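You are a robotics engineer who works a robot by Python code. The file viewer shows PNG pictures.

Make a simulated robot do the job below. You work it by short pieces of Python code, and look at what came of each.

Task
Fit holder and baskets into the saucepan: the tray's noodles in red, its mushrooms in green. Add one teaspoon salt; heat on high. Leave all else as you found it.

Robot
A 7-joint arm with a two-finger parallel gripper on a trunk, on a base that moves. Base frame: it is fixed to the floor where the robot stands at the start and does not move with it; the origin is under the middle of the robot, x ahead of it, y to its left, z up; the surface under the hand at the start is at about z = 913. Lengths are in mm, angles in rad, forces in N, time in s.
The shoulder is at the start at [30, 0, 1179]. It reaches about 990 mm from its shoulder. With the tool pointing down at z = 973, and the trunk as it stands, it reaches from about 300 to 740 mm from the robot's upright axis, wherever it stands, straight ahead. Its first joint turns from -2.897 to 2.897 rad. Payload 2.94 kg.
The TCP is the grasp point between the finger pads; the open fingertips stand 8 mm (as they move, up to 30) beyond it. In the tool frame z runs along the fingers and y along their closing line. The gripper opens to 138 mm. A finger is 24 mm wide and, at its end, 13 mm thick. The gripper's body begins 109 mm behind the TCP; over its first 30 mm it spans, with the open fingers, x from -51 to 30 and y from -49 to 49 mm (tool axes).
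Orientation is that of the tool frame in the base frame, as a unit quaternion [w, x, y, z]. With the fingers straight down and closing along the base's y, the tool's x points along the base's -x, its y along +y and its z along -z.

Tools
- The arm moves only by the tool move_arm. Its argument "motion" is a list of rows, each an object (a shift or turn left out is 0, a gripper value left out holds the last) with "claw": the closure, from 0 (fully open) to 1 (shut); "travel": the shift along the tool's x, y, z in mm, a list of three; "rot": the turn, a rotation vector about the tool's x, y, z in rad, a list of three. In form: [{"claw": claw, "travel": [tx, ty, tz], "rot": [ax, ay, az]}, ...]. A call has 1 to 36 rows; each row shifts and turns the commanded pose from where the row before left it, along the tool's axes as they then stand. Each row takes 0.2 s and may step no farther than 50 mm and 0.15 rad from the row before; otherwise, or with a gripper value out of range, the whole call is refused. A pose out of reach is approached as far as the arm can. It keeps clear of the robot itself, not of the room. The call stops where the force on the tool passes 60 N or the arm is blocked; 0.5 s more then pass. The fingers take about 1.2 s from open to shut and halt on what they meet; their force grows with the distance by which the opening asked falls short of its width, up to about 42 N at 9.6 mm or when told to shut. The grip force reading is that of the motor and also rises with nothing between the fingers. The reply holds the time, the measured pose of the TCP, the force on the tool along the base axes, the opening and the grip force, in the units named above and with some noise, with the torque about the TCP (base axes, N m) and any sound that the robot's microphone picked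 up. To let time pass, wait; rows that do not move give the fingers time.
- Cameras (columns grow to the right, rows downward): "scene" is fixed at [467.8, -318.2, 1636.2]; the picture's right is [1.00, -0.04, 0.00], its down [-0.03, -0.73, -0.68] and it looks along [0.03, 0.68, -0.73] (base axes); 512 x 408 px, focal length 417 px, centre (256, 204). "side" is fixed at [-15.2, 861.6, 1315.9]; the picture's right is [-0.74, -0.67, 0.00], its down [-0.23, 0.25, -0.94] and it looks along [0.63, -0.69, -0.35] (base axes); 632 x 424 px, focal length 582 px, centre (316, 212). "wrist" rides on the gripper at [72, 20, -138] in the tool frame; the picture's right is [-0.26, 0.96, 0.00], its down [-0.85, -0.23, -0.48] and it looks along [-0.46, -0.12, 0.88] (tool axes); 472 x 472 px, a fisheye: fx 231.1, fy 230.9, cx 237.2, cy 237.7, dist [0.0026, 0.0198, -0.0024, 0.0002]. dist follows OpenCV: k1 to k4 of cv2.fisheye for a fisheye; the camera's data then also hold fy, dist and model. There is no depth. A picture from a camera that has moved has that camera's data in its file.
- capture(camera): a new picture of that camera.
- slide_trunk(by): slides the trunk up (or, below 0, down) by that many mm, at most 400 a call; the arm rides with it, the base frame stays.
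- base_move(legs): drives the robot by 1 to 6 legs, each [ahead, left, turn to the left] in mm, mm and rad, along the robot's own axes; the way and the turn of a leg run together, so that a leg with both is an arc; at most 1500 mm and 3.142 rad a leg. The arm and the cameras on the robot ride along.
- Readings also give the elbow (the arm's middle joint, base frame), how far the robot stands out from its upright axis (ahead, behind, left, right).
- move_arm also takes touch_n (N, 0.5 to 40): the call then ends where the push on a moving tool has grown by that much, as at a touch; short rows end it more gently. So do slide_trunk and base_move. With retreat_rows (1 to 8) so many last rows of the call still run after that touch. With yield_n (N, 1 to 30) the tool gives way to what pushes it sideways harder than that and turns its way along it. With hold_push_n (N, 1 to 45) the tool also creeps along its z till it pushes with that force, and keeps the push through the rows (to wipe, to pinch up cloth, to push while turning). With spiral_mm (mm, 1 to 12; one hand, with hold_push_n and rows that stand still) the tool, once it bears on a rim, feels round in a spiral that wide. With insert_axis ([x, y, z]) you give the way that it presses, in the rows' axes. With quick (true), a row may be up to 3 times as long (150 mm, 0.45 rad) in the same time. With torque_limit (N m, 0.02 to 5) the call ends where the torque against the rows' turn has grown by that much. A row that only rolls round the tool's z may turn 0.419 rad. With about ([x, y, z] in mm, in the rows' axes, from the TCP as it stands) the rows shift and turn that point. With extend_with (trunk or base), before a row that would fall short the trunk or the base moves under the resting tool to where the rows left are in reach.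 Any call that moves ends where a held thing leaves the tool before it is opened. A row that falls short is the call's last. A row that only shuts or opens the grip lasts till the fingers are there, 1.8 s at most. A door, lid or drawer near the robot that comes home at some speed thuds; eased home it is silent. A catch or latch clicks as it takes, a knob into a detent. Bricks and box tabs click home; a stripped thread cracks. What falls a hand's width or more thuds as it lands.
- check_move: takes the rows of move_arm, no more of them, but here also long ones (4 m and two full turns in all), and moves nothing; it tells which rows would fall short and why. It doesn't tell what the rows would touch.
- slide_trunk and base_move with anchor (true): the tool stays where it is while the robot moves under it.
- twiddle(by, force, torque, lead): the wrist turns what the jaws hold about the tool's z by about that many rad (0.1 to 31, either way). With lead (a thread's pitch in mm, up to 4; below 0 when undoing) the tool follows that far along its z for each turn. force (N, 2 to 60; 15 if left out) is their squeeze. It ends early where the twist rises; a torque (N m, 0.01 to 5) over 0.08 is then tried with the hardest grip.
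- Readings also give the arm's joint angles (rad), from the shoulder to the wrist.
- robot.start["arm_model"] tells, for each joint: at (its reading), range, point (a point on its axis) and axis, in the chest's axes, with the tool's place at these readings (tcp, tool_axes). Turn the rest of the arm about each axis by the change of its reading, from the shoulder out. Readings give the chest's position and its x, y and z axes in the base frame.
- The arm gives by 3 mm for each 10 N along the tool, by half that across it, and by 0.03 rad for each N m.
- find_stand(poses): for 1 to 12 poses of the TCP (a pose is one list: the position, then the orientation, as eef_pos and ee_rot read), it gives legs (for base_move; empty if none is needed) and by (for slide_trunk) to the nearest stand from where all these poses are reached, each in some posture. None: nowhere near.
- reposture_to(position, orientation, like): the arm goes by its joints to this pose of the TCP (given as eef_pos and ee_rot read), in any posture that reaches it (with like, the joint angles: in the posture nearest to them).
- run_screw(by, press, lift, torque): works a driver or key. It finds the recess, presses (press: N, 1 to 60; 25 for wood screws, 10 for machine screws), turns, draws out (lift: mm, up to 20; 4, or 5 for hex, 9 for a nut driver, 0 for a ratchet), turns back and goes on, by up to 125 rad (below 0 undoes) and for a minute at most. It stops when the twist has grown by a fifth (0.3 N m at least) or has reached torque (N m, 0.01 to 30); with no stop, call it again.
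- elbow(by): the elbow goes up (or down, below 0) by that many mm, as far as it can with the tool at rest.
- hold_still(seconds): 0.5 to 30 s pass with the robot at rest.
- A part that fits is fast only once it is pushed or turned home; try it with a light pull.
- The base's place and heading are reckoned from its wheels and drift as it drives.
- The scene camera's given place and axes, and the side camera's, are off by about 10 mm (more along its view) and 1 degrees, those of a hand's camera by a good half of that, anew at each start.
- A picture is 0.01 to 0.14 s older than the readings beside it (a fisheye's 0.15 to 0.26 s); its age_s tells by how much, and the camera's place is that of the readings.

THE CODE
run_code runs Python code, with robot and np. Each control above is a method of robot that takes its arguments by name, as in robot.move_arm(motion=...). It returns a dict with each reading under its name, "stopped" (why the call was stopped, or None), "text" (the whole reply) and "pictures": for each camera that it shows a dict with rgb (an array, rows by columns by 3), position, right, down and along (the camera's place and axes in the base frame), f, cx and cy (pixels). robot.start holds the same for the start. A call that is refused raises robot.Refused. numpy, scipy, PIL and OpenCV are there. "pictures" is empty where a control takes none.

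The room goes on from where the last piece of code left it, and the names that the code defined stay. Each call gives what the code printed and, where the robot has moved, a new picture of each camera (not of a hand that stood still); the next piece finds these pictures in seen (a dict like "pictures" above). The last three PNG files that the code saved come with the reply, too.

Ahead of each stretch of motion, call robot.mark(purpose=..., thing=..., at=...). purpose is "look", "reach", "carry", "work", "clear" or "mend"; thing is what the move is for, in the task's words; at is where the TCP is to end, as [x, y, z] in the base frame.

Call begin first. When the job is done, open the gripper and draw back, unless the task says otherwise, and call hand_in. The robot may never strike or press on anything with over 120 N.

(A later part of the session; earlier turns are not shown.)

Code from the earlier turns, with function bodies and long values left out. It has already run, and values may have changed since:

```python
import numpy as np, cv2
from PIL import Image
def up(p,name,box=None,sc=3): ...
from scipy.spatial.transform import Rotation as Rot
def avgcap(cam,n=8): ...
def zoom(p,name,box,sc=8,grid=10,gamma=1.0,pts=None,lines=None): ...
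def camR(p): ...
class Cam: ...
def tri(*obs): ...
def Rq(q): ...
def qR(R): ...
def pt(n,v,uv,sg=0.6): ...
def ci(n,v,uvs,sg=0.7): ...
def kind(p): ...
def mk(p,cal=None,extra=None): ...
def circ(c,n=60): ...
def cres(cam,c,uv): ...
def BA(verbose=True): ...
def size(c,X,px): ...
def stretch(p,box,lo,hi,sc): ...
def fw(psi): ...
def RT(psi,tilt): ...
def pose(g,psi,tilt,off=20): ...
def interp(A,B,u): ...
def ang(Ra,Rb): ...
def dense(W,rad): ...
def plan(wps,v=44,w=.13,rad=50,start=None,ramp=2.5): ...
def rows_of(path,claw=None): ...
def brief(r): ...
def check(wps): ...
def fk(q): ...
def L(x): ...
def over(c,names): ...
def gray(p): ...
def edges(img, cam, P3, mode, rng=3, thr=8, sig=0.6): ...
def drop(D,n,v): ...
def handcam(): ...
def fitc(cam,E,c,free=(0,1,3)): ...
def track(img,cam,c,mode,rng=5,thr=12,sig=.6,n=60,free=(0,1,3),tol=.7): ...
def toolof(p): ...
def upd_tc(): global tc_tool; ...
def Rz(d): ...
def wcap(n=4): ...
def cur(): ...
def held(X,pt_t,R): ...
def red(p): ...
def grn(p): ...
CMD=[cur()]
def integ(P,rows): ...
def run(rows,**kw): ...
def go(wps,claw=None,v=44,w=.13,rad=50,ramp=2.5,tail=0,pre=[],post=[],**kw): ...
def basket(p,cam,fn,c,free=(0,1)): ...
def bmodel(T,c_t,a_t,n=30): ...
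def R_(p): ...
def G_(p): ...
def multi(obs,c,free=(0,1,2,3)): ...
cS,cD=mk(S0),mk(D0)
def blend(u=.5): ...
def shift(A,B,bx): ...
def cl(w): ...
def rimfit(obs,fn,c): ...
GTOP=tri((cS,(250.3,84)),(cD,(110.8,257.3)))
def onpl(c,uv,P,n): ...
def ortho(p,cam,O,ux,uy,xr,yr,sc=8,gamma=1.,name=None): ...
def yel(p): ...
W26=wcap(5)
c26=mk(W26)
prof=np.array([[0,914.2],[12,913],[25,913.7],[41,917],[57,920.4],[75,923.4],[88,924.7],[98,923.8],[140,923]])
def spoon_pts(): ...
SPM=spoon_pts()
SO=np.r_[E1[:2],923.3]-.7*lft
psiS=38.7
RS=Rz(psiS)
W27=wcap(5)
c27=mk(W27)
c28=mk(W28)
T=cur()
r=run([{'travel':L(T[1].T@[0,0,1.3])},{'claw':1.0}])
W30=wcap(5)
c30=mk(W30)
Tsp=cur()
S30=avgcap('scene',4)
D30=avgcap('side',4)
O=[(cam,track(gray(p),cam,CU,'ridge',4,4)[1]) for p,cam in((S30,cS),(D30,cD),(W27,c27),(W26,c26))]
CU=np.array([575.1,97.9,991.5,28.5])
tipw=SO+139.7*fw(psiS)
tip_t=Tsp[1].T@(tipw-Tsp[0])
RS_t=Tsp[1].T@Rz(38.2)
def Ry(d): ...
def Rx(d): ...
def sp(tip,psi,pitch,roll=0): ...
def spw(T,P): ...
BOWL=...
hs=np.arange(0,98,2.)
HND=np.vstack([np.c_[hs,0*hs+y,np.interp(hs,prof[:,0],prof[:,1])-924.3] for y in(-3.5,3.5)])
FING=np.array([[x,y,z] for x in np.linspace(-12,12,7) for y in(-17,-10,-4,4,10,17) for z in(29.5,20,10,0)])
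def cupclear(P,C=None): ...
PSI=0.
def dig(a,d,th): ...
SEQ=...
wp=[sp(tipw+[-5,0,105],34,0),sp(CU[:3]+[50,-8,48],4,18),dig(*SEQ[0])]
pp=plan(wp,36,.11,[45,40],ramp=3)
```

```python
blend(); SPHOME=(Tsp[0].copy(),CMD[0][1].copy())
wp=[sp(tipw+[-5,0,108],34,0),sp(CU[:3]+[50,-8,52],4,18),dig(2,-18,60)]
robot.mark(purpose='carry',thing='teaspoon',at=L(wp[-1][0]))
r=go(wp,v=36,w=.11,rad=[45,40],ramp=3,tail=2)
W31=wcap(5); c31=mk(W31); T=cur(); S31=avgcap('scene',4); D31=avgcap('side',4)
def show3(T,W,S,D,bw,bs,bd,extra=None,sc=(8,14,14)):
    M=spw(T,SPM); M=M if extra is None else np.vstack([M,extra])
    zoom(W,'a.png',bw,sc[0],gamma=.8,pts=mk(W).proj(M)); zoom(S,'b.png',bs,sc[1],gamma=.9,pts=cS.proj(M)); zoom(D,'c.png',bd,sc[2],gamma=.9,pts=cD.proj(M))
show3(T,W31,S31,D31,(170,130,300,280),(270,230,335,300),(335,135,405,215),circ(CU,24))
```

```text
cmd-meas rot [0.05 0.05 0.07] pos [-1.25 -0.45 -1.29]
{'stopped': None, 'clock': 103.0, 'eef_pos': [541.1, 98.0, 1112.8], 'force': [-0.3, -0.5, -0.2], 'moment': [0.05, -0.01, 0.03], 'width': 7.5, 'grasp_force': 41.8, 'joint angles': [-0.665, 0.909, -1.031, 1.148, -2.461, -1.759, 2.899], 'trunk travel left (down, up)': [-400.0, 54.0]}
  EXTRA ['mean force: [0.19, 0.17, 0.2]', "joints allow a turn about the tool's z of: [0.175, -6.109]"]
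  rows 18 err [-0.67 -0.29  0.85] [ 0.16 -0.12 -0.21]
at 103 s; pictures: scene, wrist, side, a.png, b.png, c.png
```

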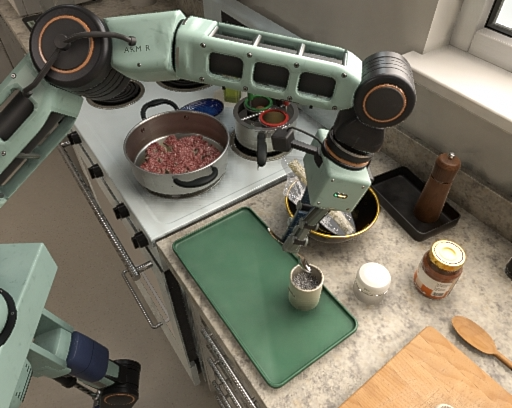

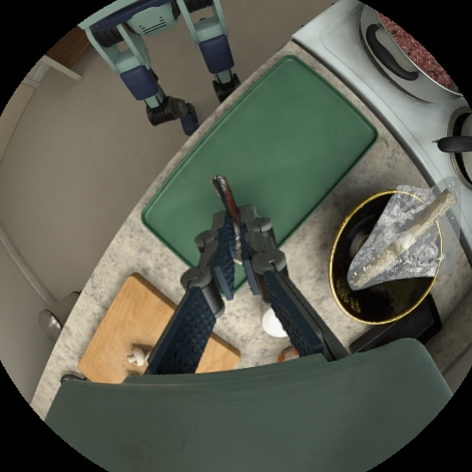

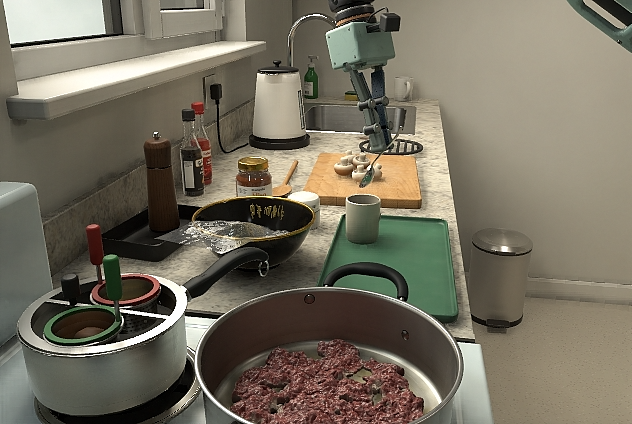

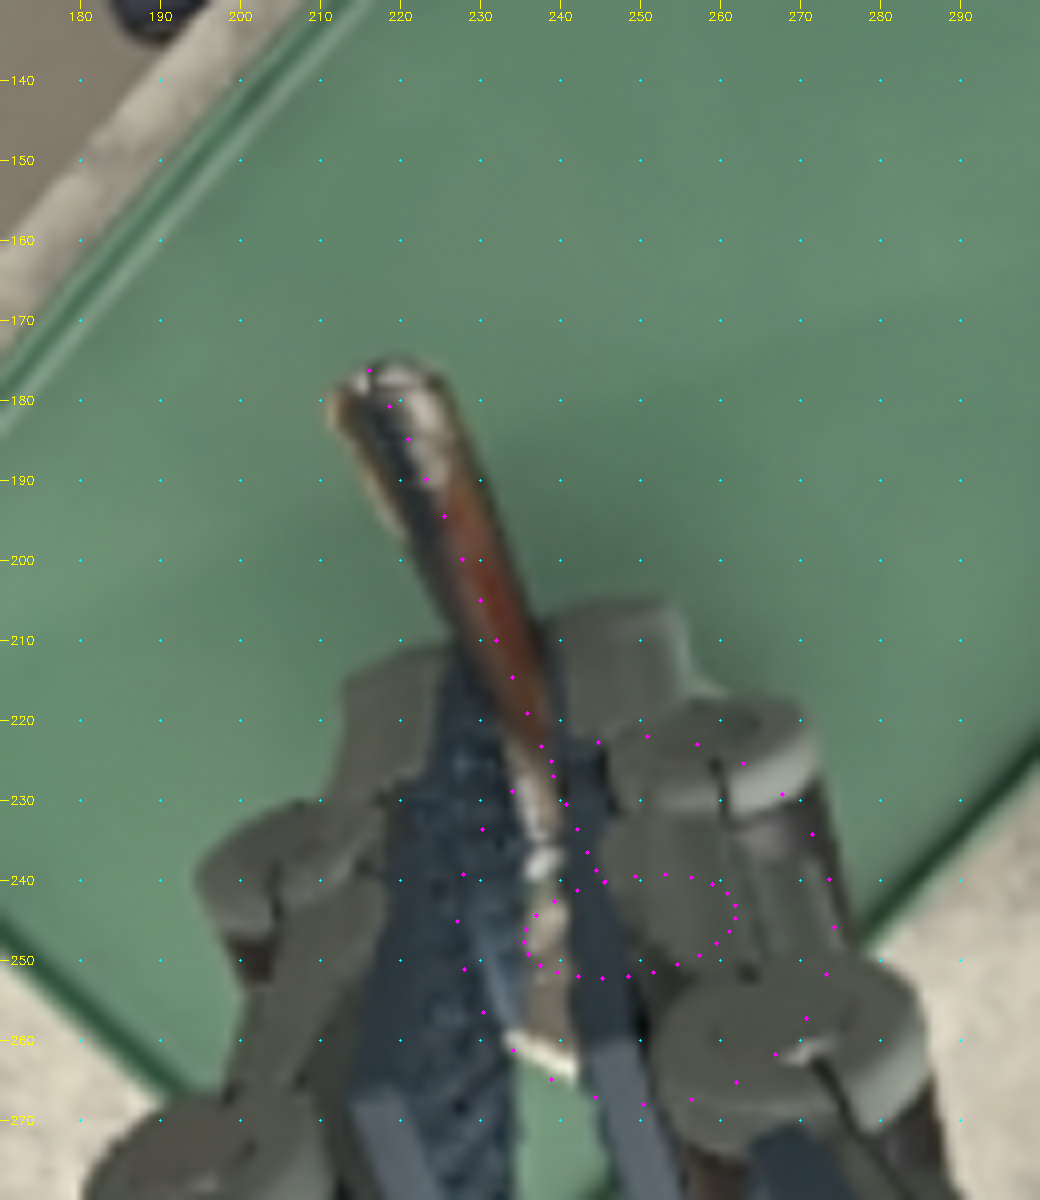

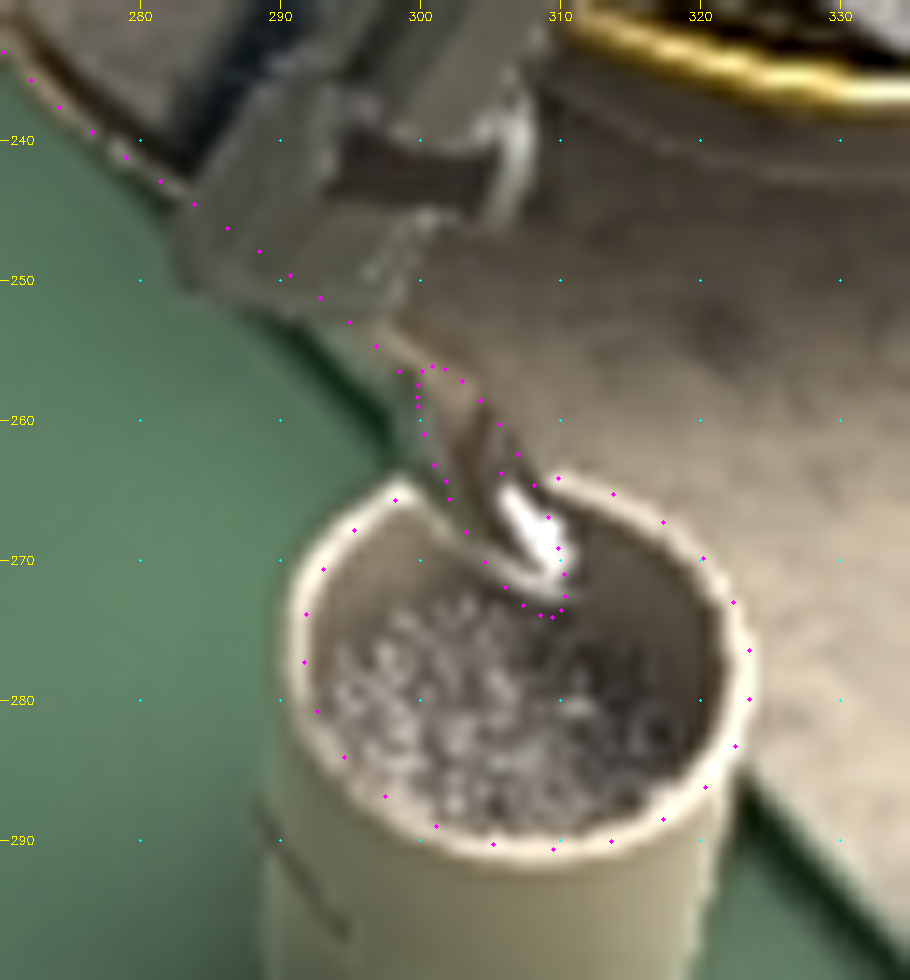

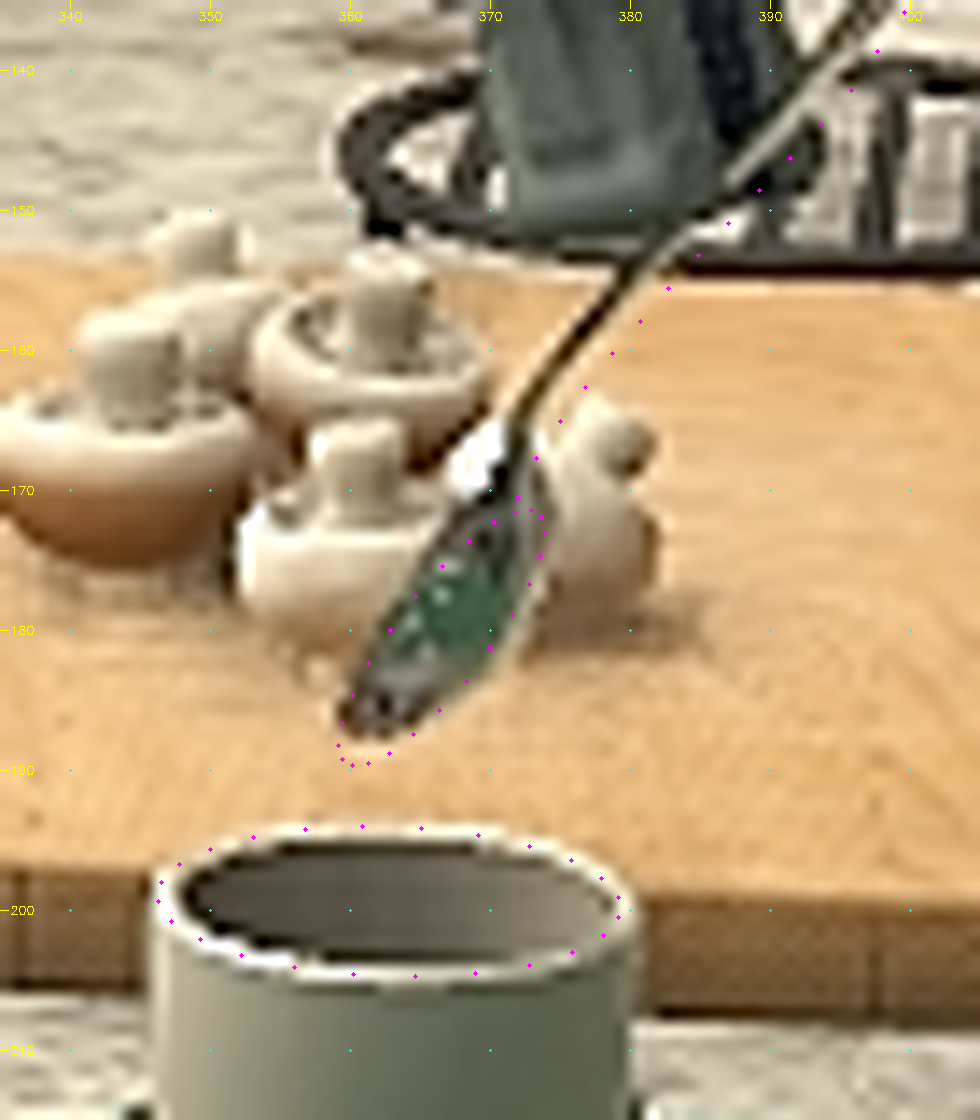

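```python
tp,e=tri((cS,(309.7,272.7)),(cD,(360.2,187.3))); tm=T[0]+T[1]@tip_t; print(tp,e,tm,tp-tm)
print('handle end',cS.proj(spw(T,SPM[:1])),cD.proj(spw(T,SPM[:1])))
PA=np.array([541.5,568.5]);PB=np.array([505.6,636.4]);PC=(PA+PB)/2; eu=(PA-PB)/np.linalg.norm(PA-PB); ev=np.array([eu[1],-eu[0]]); print(ev)
GAP=PC+52.3*ev+20*eu; print(GAP)
def ringd(P,c,r0,r1,z0,z1):
    r=np.hypot(P[:,0]-c[0],P[:,1]-c[1]); return np.hypot(np.maximum(np.maximum(r0-r,r-r1),0),np.maximum(np.maximum(z0-P[:,2],P[:,2]-z1),0)).min()
def holdclear(P):
    uu=(P[:,:2]-PC)@eu; bar=np.hypot(np.maximum(abs(uu)-3,0),np.maximum(P[:,2]-1007,0)).min()
    return np.round([ringd(P,PC,73.5,85.5,990,1007),bar,ringd(P,PA,0,38.5,940,1011),ringd(P,PB,0,38.5,940,1011),ringd(P,GTOP[0],0,7.5,1010,1081)],1)
PP=52.
def pour(a,l,z,th,ro): return sp(np.r_[GAP,z]+a*fw(PP)+l*fw(PP+90),PP,th,ro)
PSEQ=[(3,-2,1036,0,0),(3,-2,1014,25,0),(3,-3,1007,43,-18),(3,-4,1007,48,-60),(3,-4,1009,48,-115)]
def allp(P): return np.vstack([spw(P,BOWL),spw(P,HND),P[0]+FING@P[1].T])
for q in PSEQ: print(q,holdclear(allp(pour(*q))))
dg=[dig(*q) for q in SEQ[1:]]
carry=[sp(CU[:3]+[20,20,75],4,0),pour(-25,-15,1066,0,0)]
for sg in(1,-1):
    ps=[pour(q[0],q[1]*sg,q[2],q[3],q[4]*sg) for q in PSEQ]
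    print(sg,len(dg),len(carry)); check(dg+carry+ps+[pour(-25,-15,1066,20,0),(SPHOME[0]+[0,0,110],SPHOME[1]),SPHOME])
zoom(S31,'a.png',(255,215,335,300),12,gamma=.9,pts=cS.proj(spw(T,SPM)));zoom(D31,'b.png',(340,115,420,200),12,gamma=.9,pts=cD.proj(spw(T,SPM)))
```

```text
[ 579.36   96.13 1010.26] [3.1, 3.1] [ 578.44   98.5  1008.57] [ 0.92 -2.37  1.68]
handle end [[267.19 229.3 ]] [[402.54 129.45]]
[-0.88 -0.47]
[486.66 560.32]
(3, -2, 1036, 0, 0) [18.5 26.5 23.9 43.9 38.4]
(3, -2, 1014, 25, 0) [ 5.4 14.  11.6 37.2 38.1]
(3, -3, 1007, 43, -18) [ 3.7 12.8  8.8 38.2 39.8]
(3, -4, 1007, 48, -60) [ 3.3 18.8  7.8 38.2 42.2]
(3, -4, 1009, 48, -115) [ 5.4 17.7  9.3 35.3 37.4]
1 9 2
every row is in reach
-1 9 2
every row is in reach
at 103 s; pictures: scene, wrist, side, a.png, b.png
```

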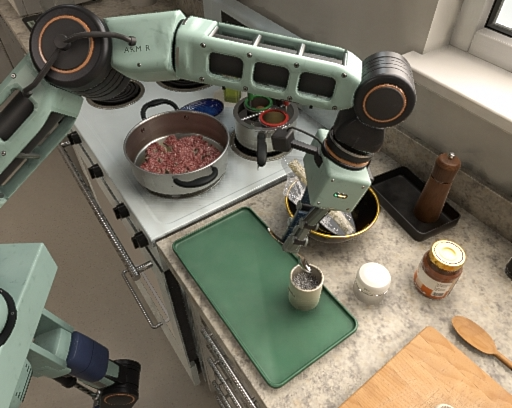

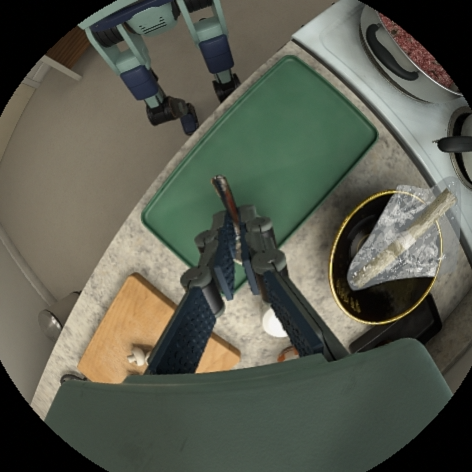

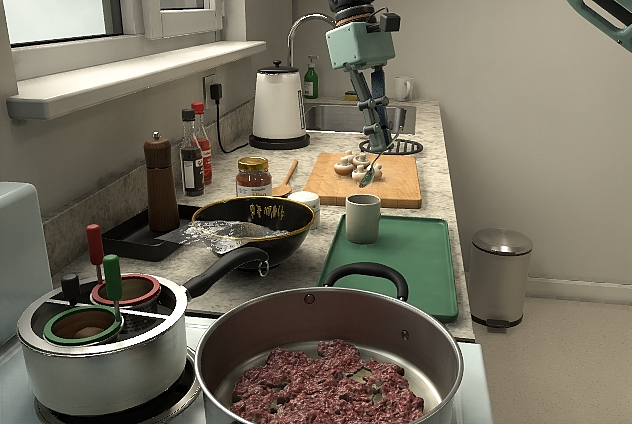

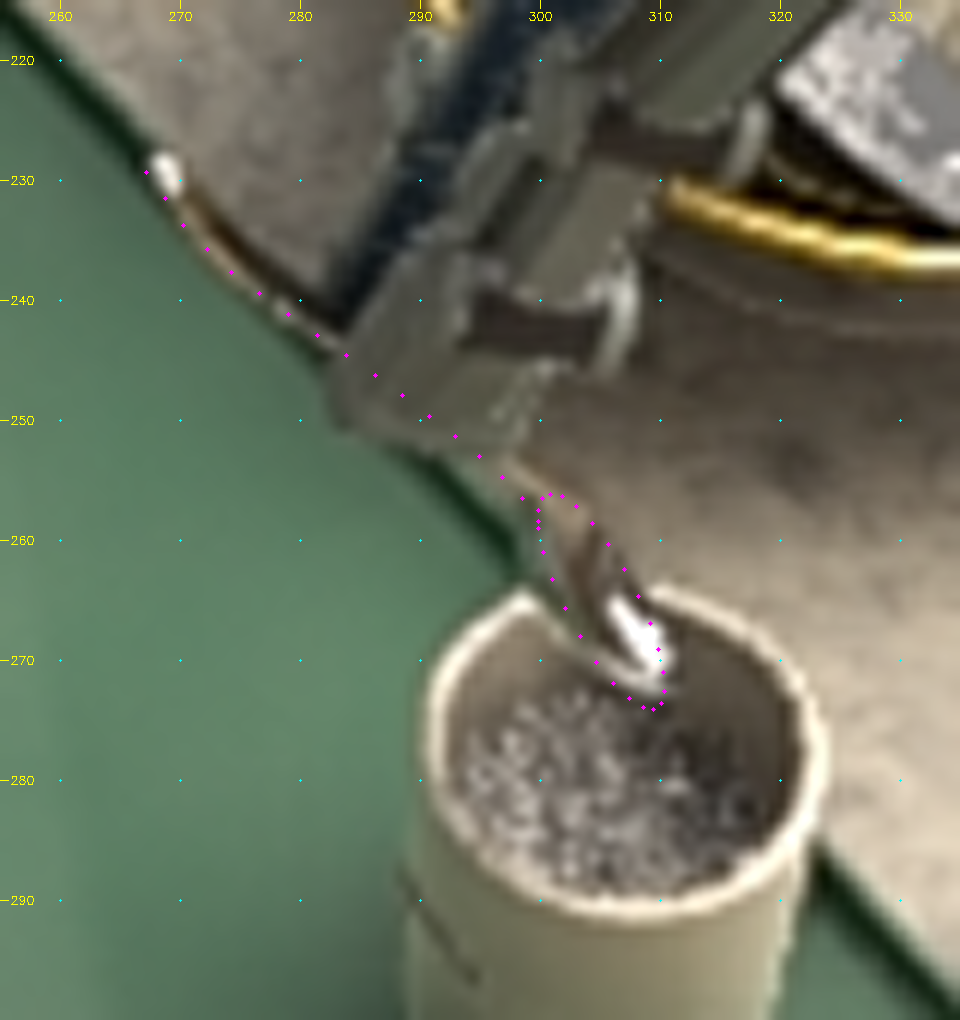

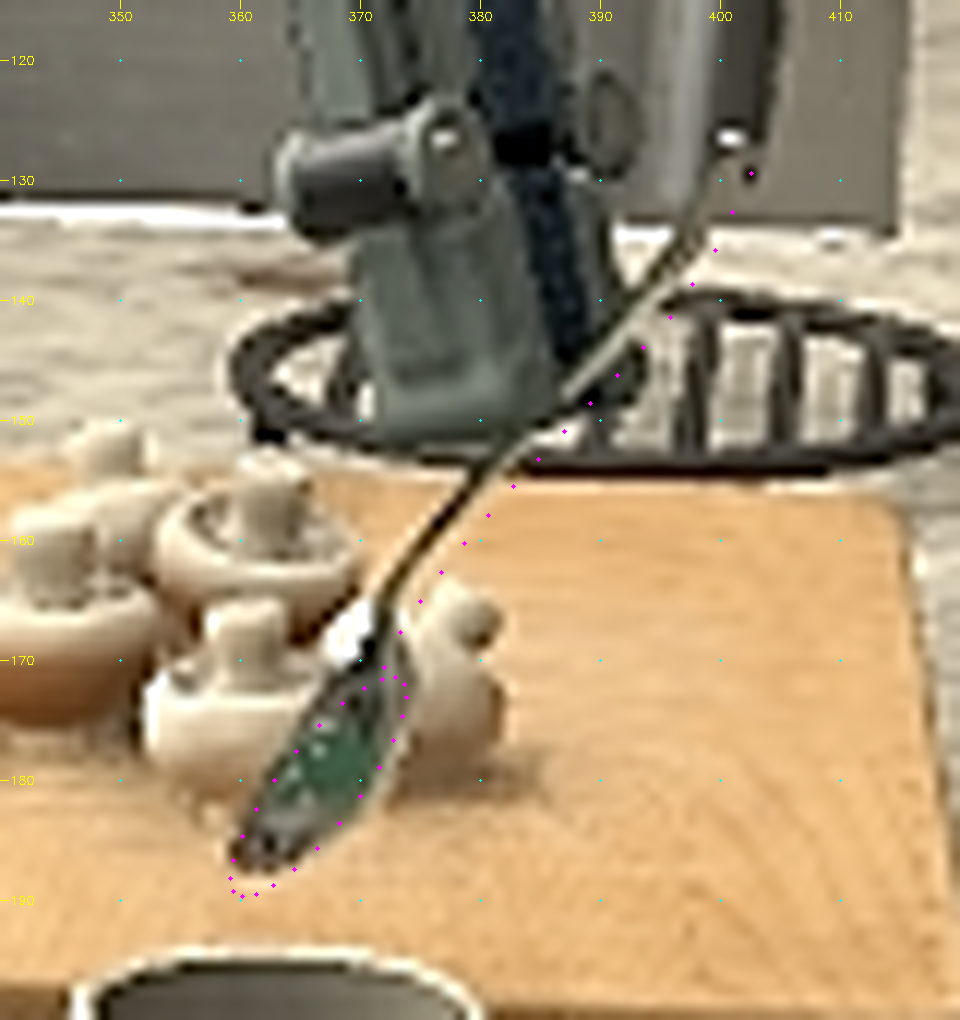

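```python
blend(); OFF=np.array([-.7,0,-2.5])
def dig(a,d,th): return sp(CU[:3]+OFF+a*fw(PSI)-[0,0,d],PSI,th)
robot.mark(purpose='work',thing='salt',at=L(dig(*SEQ[-1])[0]))
r=go([dig(2,26,60),dig(15,53,58),dig(22,54,53.5)],v=5,w=.04,rad=[8,4],ramp=2,touch_n=3.5)
W32=wcap(3); T=cur(); S32=avgcap('scene',3); D32=avgcap('side',3); print(T[0]+T[1]@tip_t-CU[:3])
show3(T,W32,S32,D32,(170,150,300,290),(270,240,335,315),(335,155,415,250),circ(CU,24),(7,14,11))
```

```text
cmd-meas rot [ 0.31 -0.04 -0.21] pos [ 1.26  0.17 -0.95]
{'stopped': None, 'clock': 107.2, 'eef_pos': [548.3, 98.8, 1035.1], 'force': [-0.3, 0.4, 1.5], 'moment': [0.03, -0.04, 0.05], 'width': 7.5, 'grasp_force': 42.1, 'joint angles': [-0.775, 0.97, -1.096, 1.374, -2.346, -1.494, 2.801], 'trunk travel left (down, up)': [-400.0, 54.0]}
  EXTRA ["joints allow a turn about the tool's z of: [0.349, -6.109]"]
  rows 19 err [-1.4   0.51  2.31] [-0.03 -0.32  0.05]
[ 19.53  -0.98 -55.71]
at 109 s; pictures: scene, wrist, side, a.png, b.png, c.png
```

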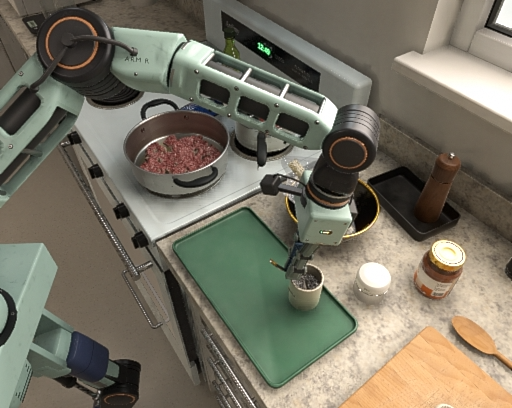

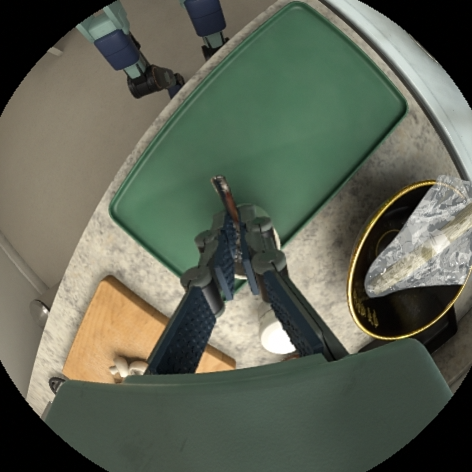

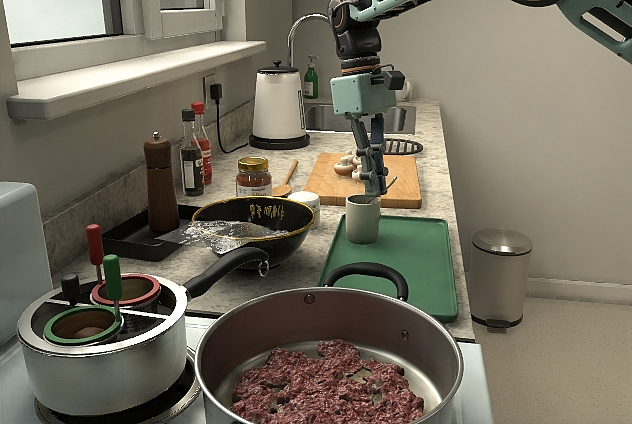

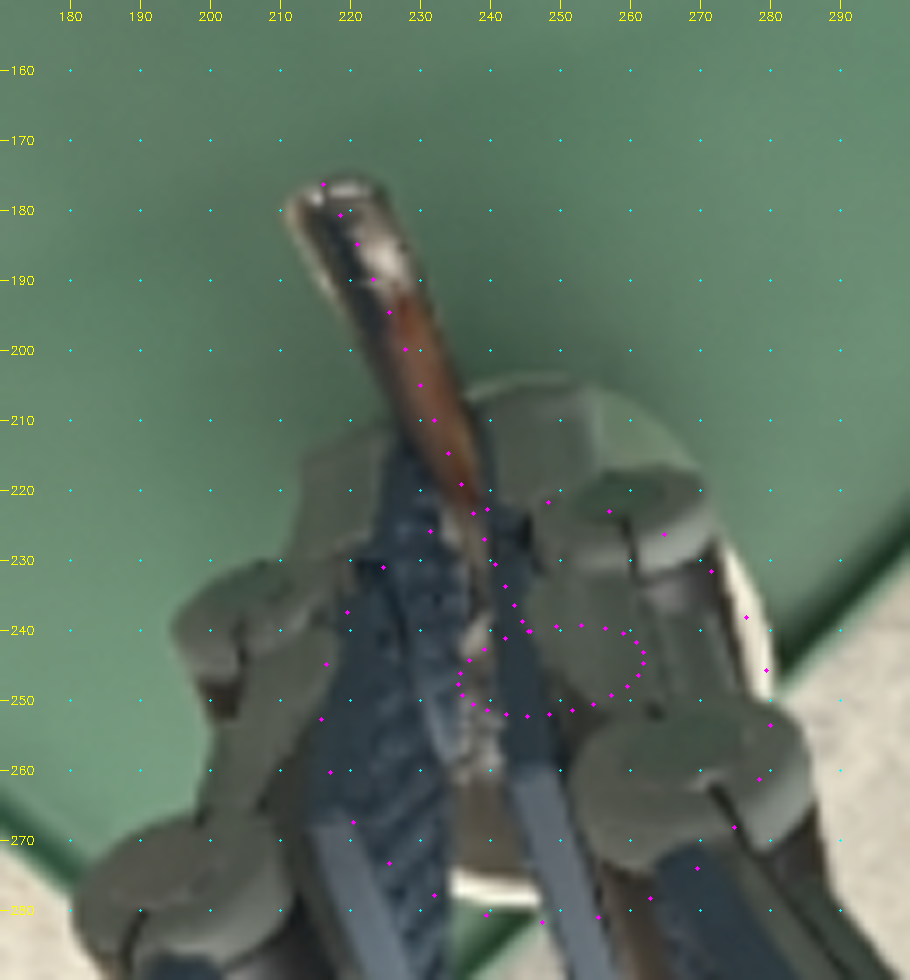

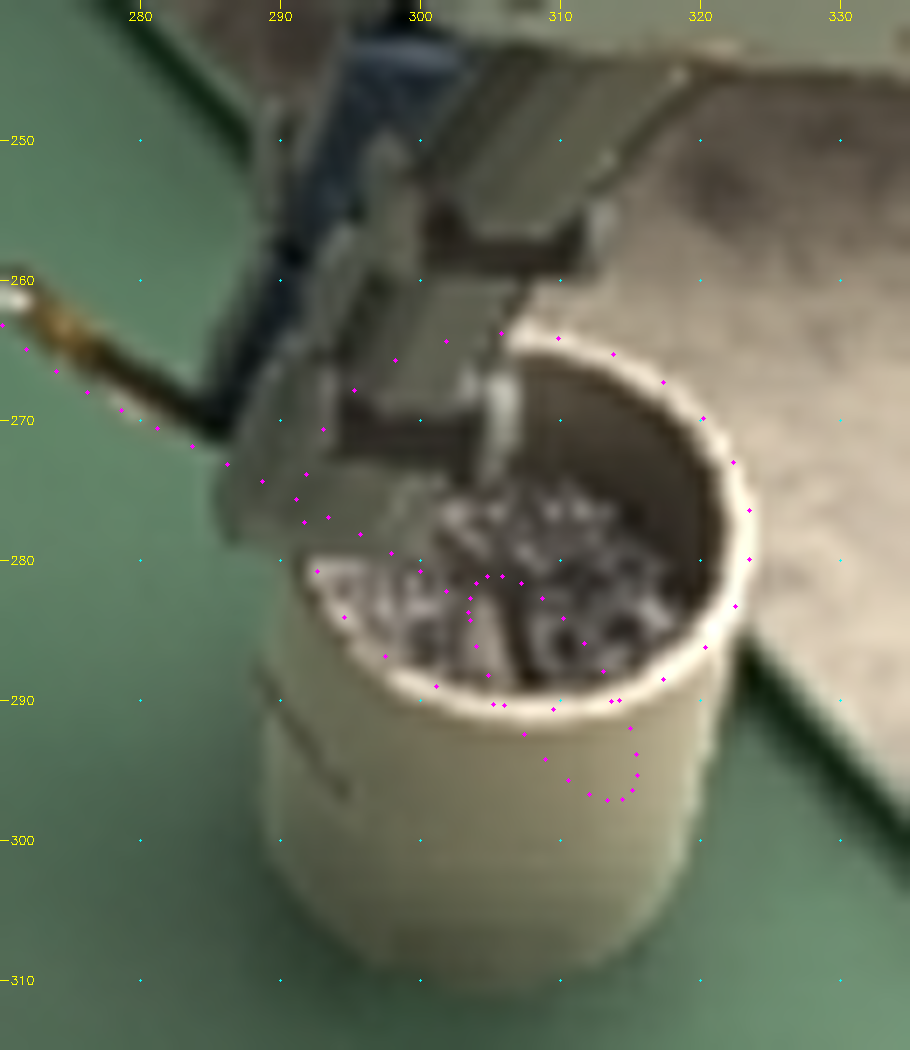

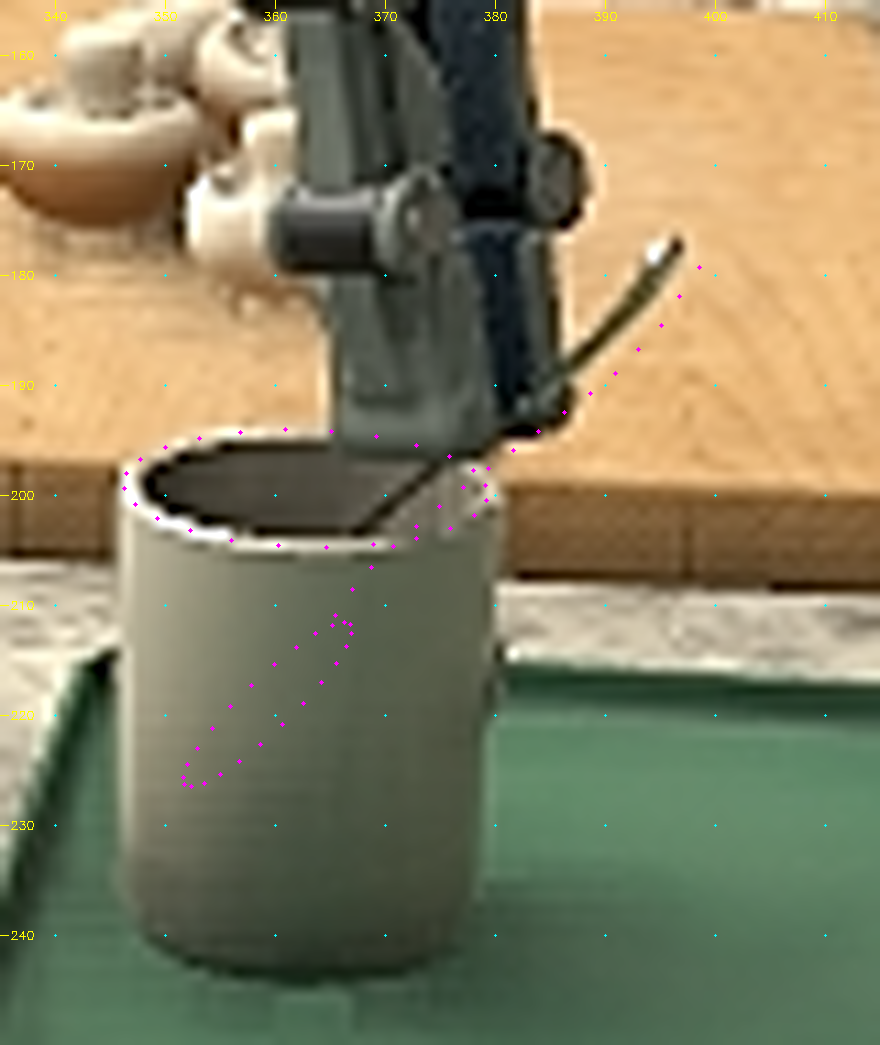

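```python
blend(); OFF=np.array([-1.3,0.5,-3.])
SEQ2=[(23,55,50),(23.5,45,43),(23.5,35,36),(23.5,25,27.5),(23.5,12,15),(22.5,0,5),(21,-20,-2)]
r=go([dig(*q) for q in SEQ2],v=6,w=.05,rad=8,ramp=2,tail=1,touch_n=4)
W33=wcap(3); T=cur(); S33=avgcap('scene',4); D33=avgcap('side',4); print(T[0]+T[1]@tip_t-CU[:3])
zoom(W33,'a.png',(170,150,300,290),7,gamma=.8);zoom(S33,'b.png',(280,245,335,300),18,grid=5,pts=cS.proj(spw(T,SPM))[::2]);zoom(D33,'c.png',(338,170,398,215),20,grid=5,pts=cD.proj(spw(T,SPM))[::2])
```

```text
cmd-meas rot [-0.08 -0.17  0.07] pos [-2.06 -0.91  0.65]
{'stopped': None, 'clock': 116.9, 'eef_pos': [487.4, 98.7, 1025.2], 'force': [0.2, 0.1, -0.8], 'moment': [-0.02, 0.01, 0.0], 'width': 7.0, 'grasp_force': 41.4, 'joint angles': [-1.543, 0.702, -1.37, 2.494, -0.848, -0.456, 1.44], 'trunk travel left (down, up)': [-400.0, 54.0]}
  EXTRA ["joints allow a turn about the tool's z of: [3.316, -5.411]"]
  rows 22 err [-0.35 -0.09 -0.2 ] [-0.08  0.14 -0.26]
[21.39  1.93 16.76]
at 117 s; pictures: scene, wrist, side, a.png, b.png, c.png
```

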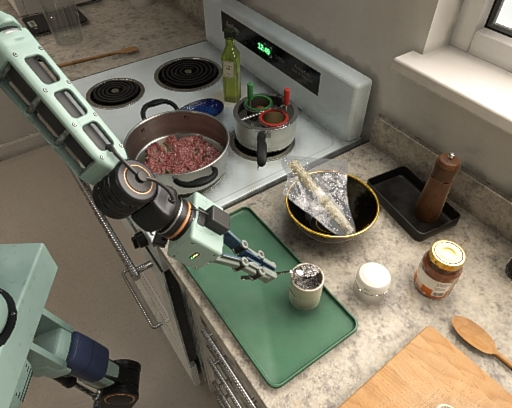

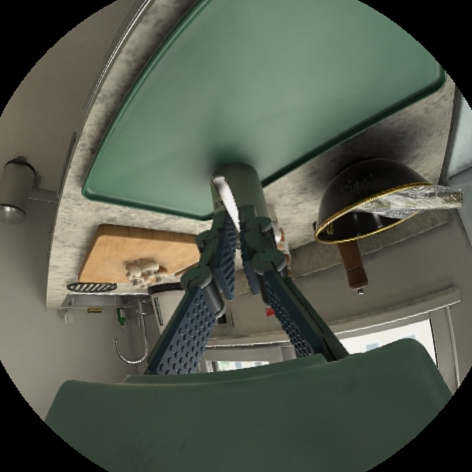

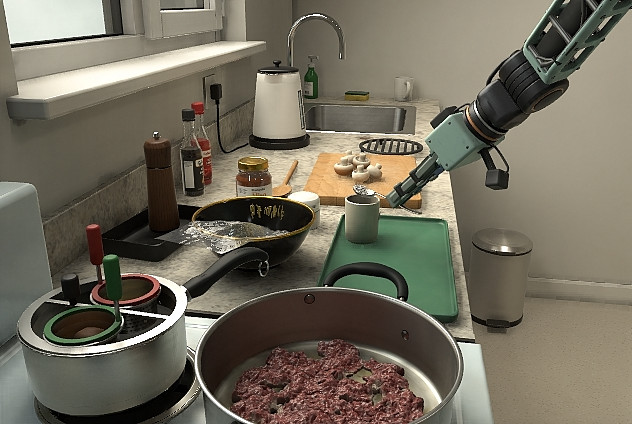

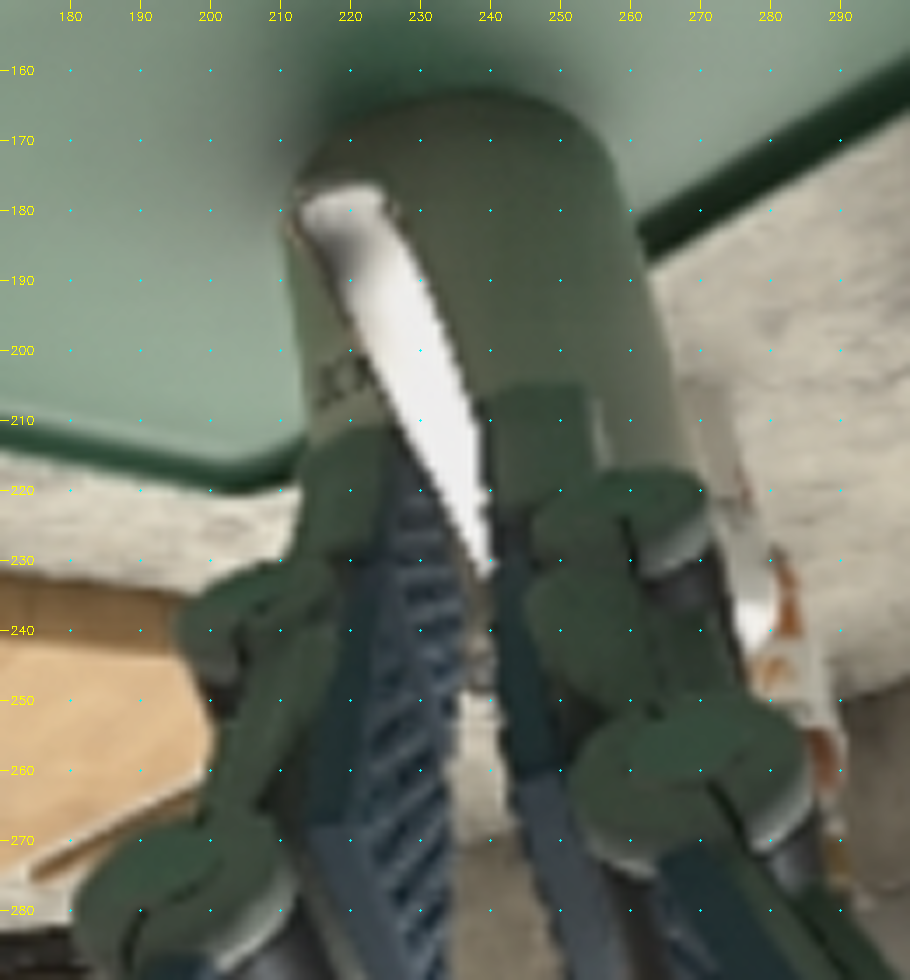

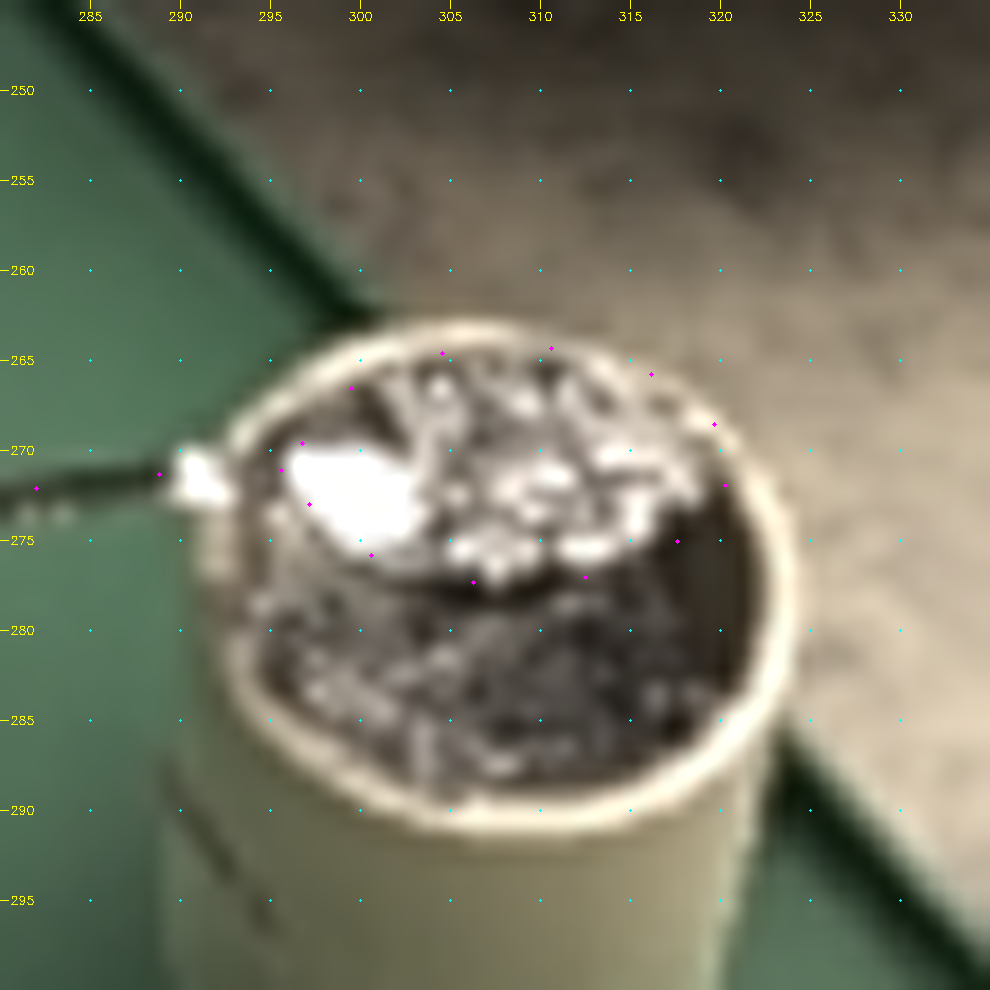

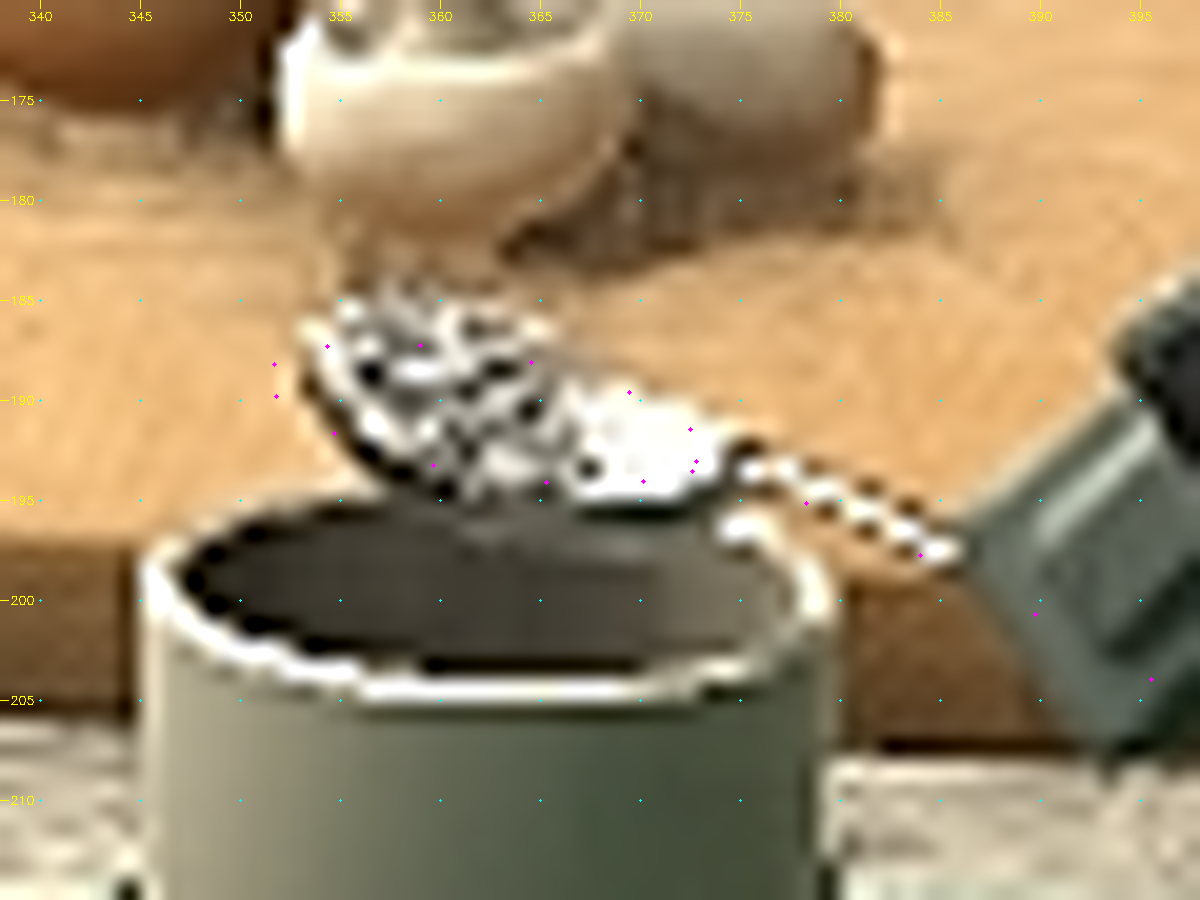

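```python
Image.fromarray(np.hstack([stretch(W,(204,168,252,258),0,h,9) for W,h in((W30,230),(W32,170),(W33,230))])).save('a.png')
Image.fromarray(np.hstack([stretch(S33,(250,255,328,295),0,255,18)])).save('b.png')
zoom(D33,'c.png',(345,175,430,220),17,grid=0,pts=cD.proj(spw(T,SPM[:17])))
```

```text
at 117 s; pictures: a.png, b.png, c.png
```

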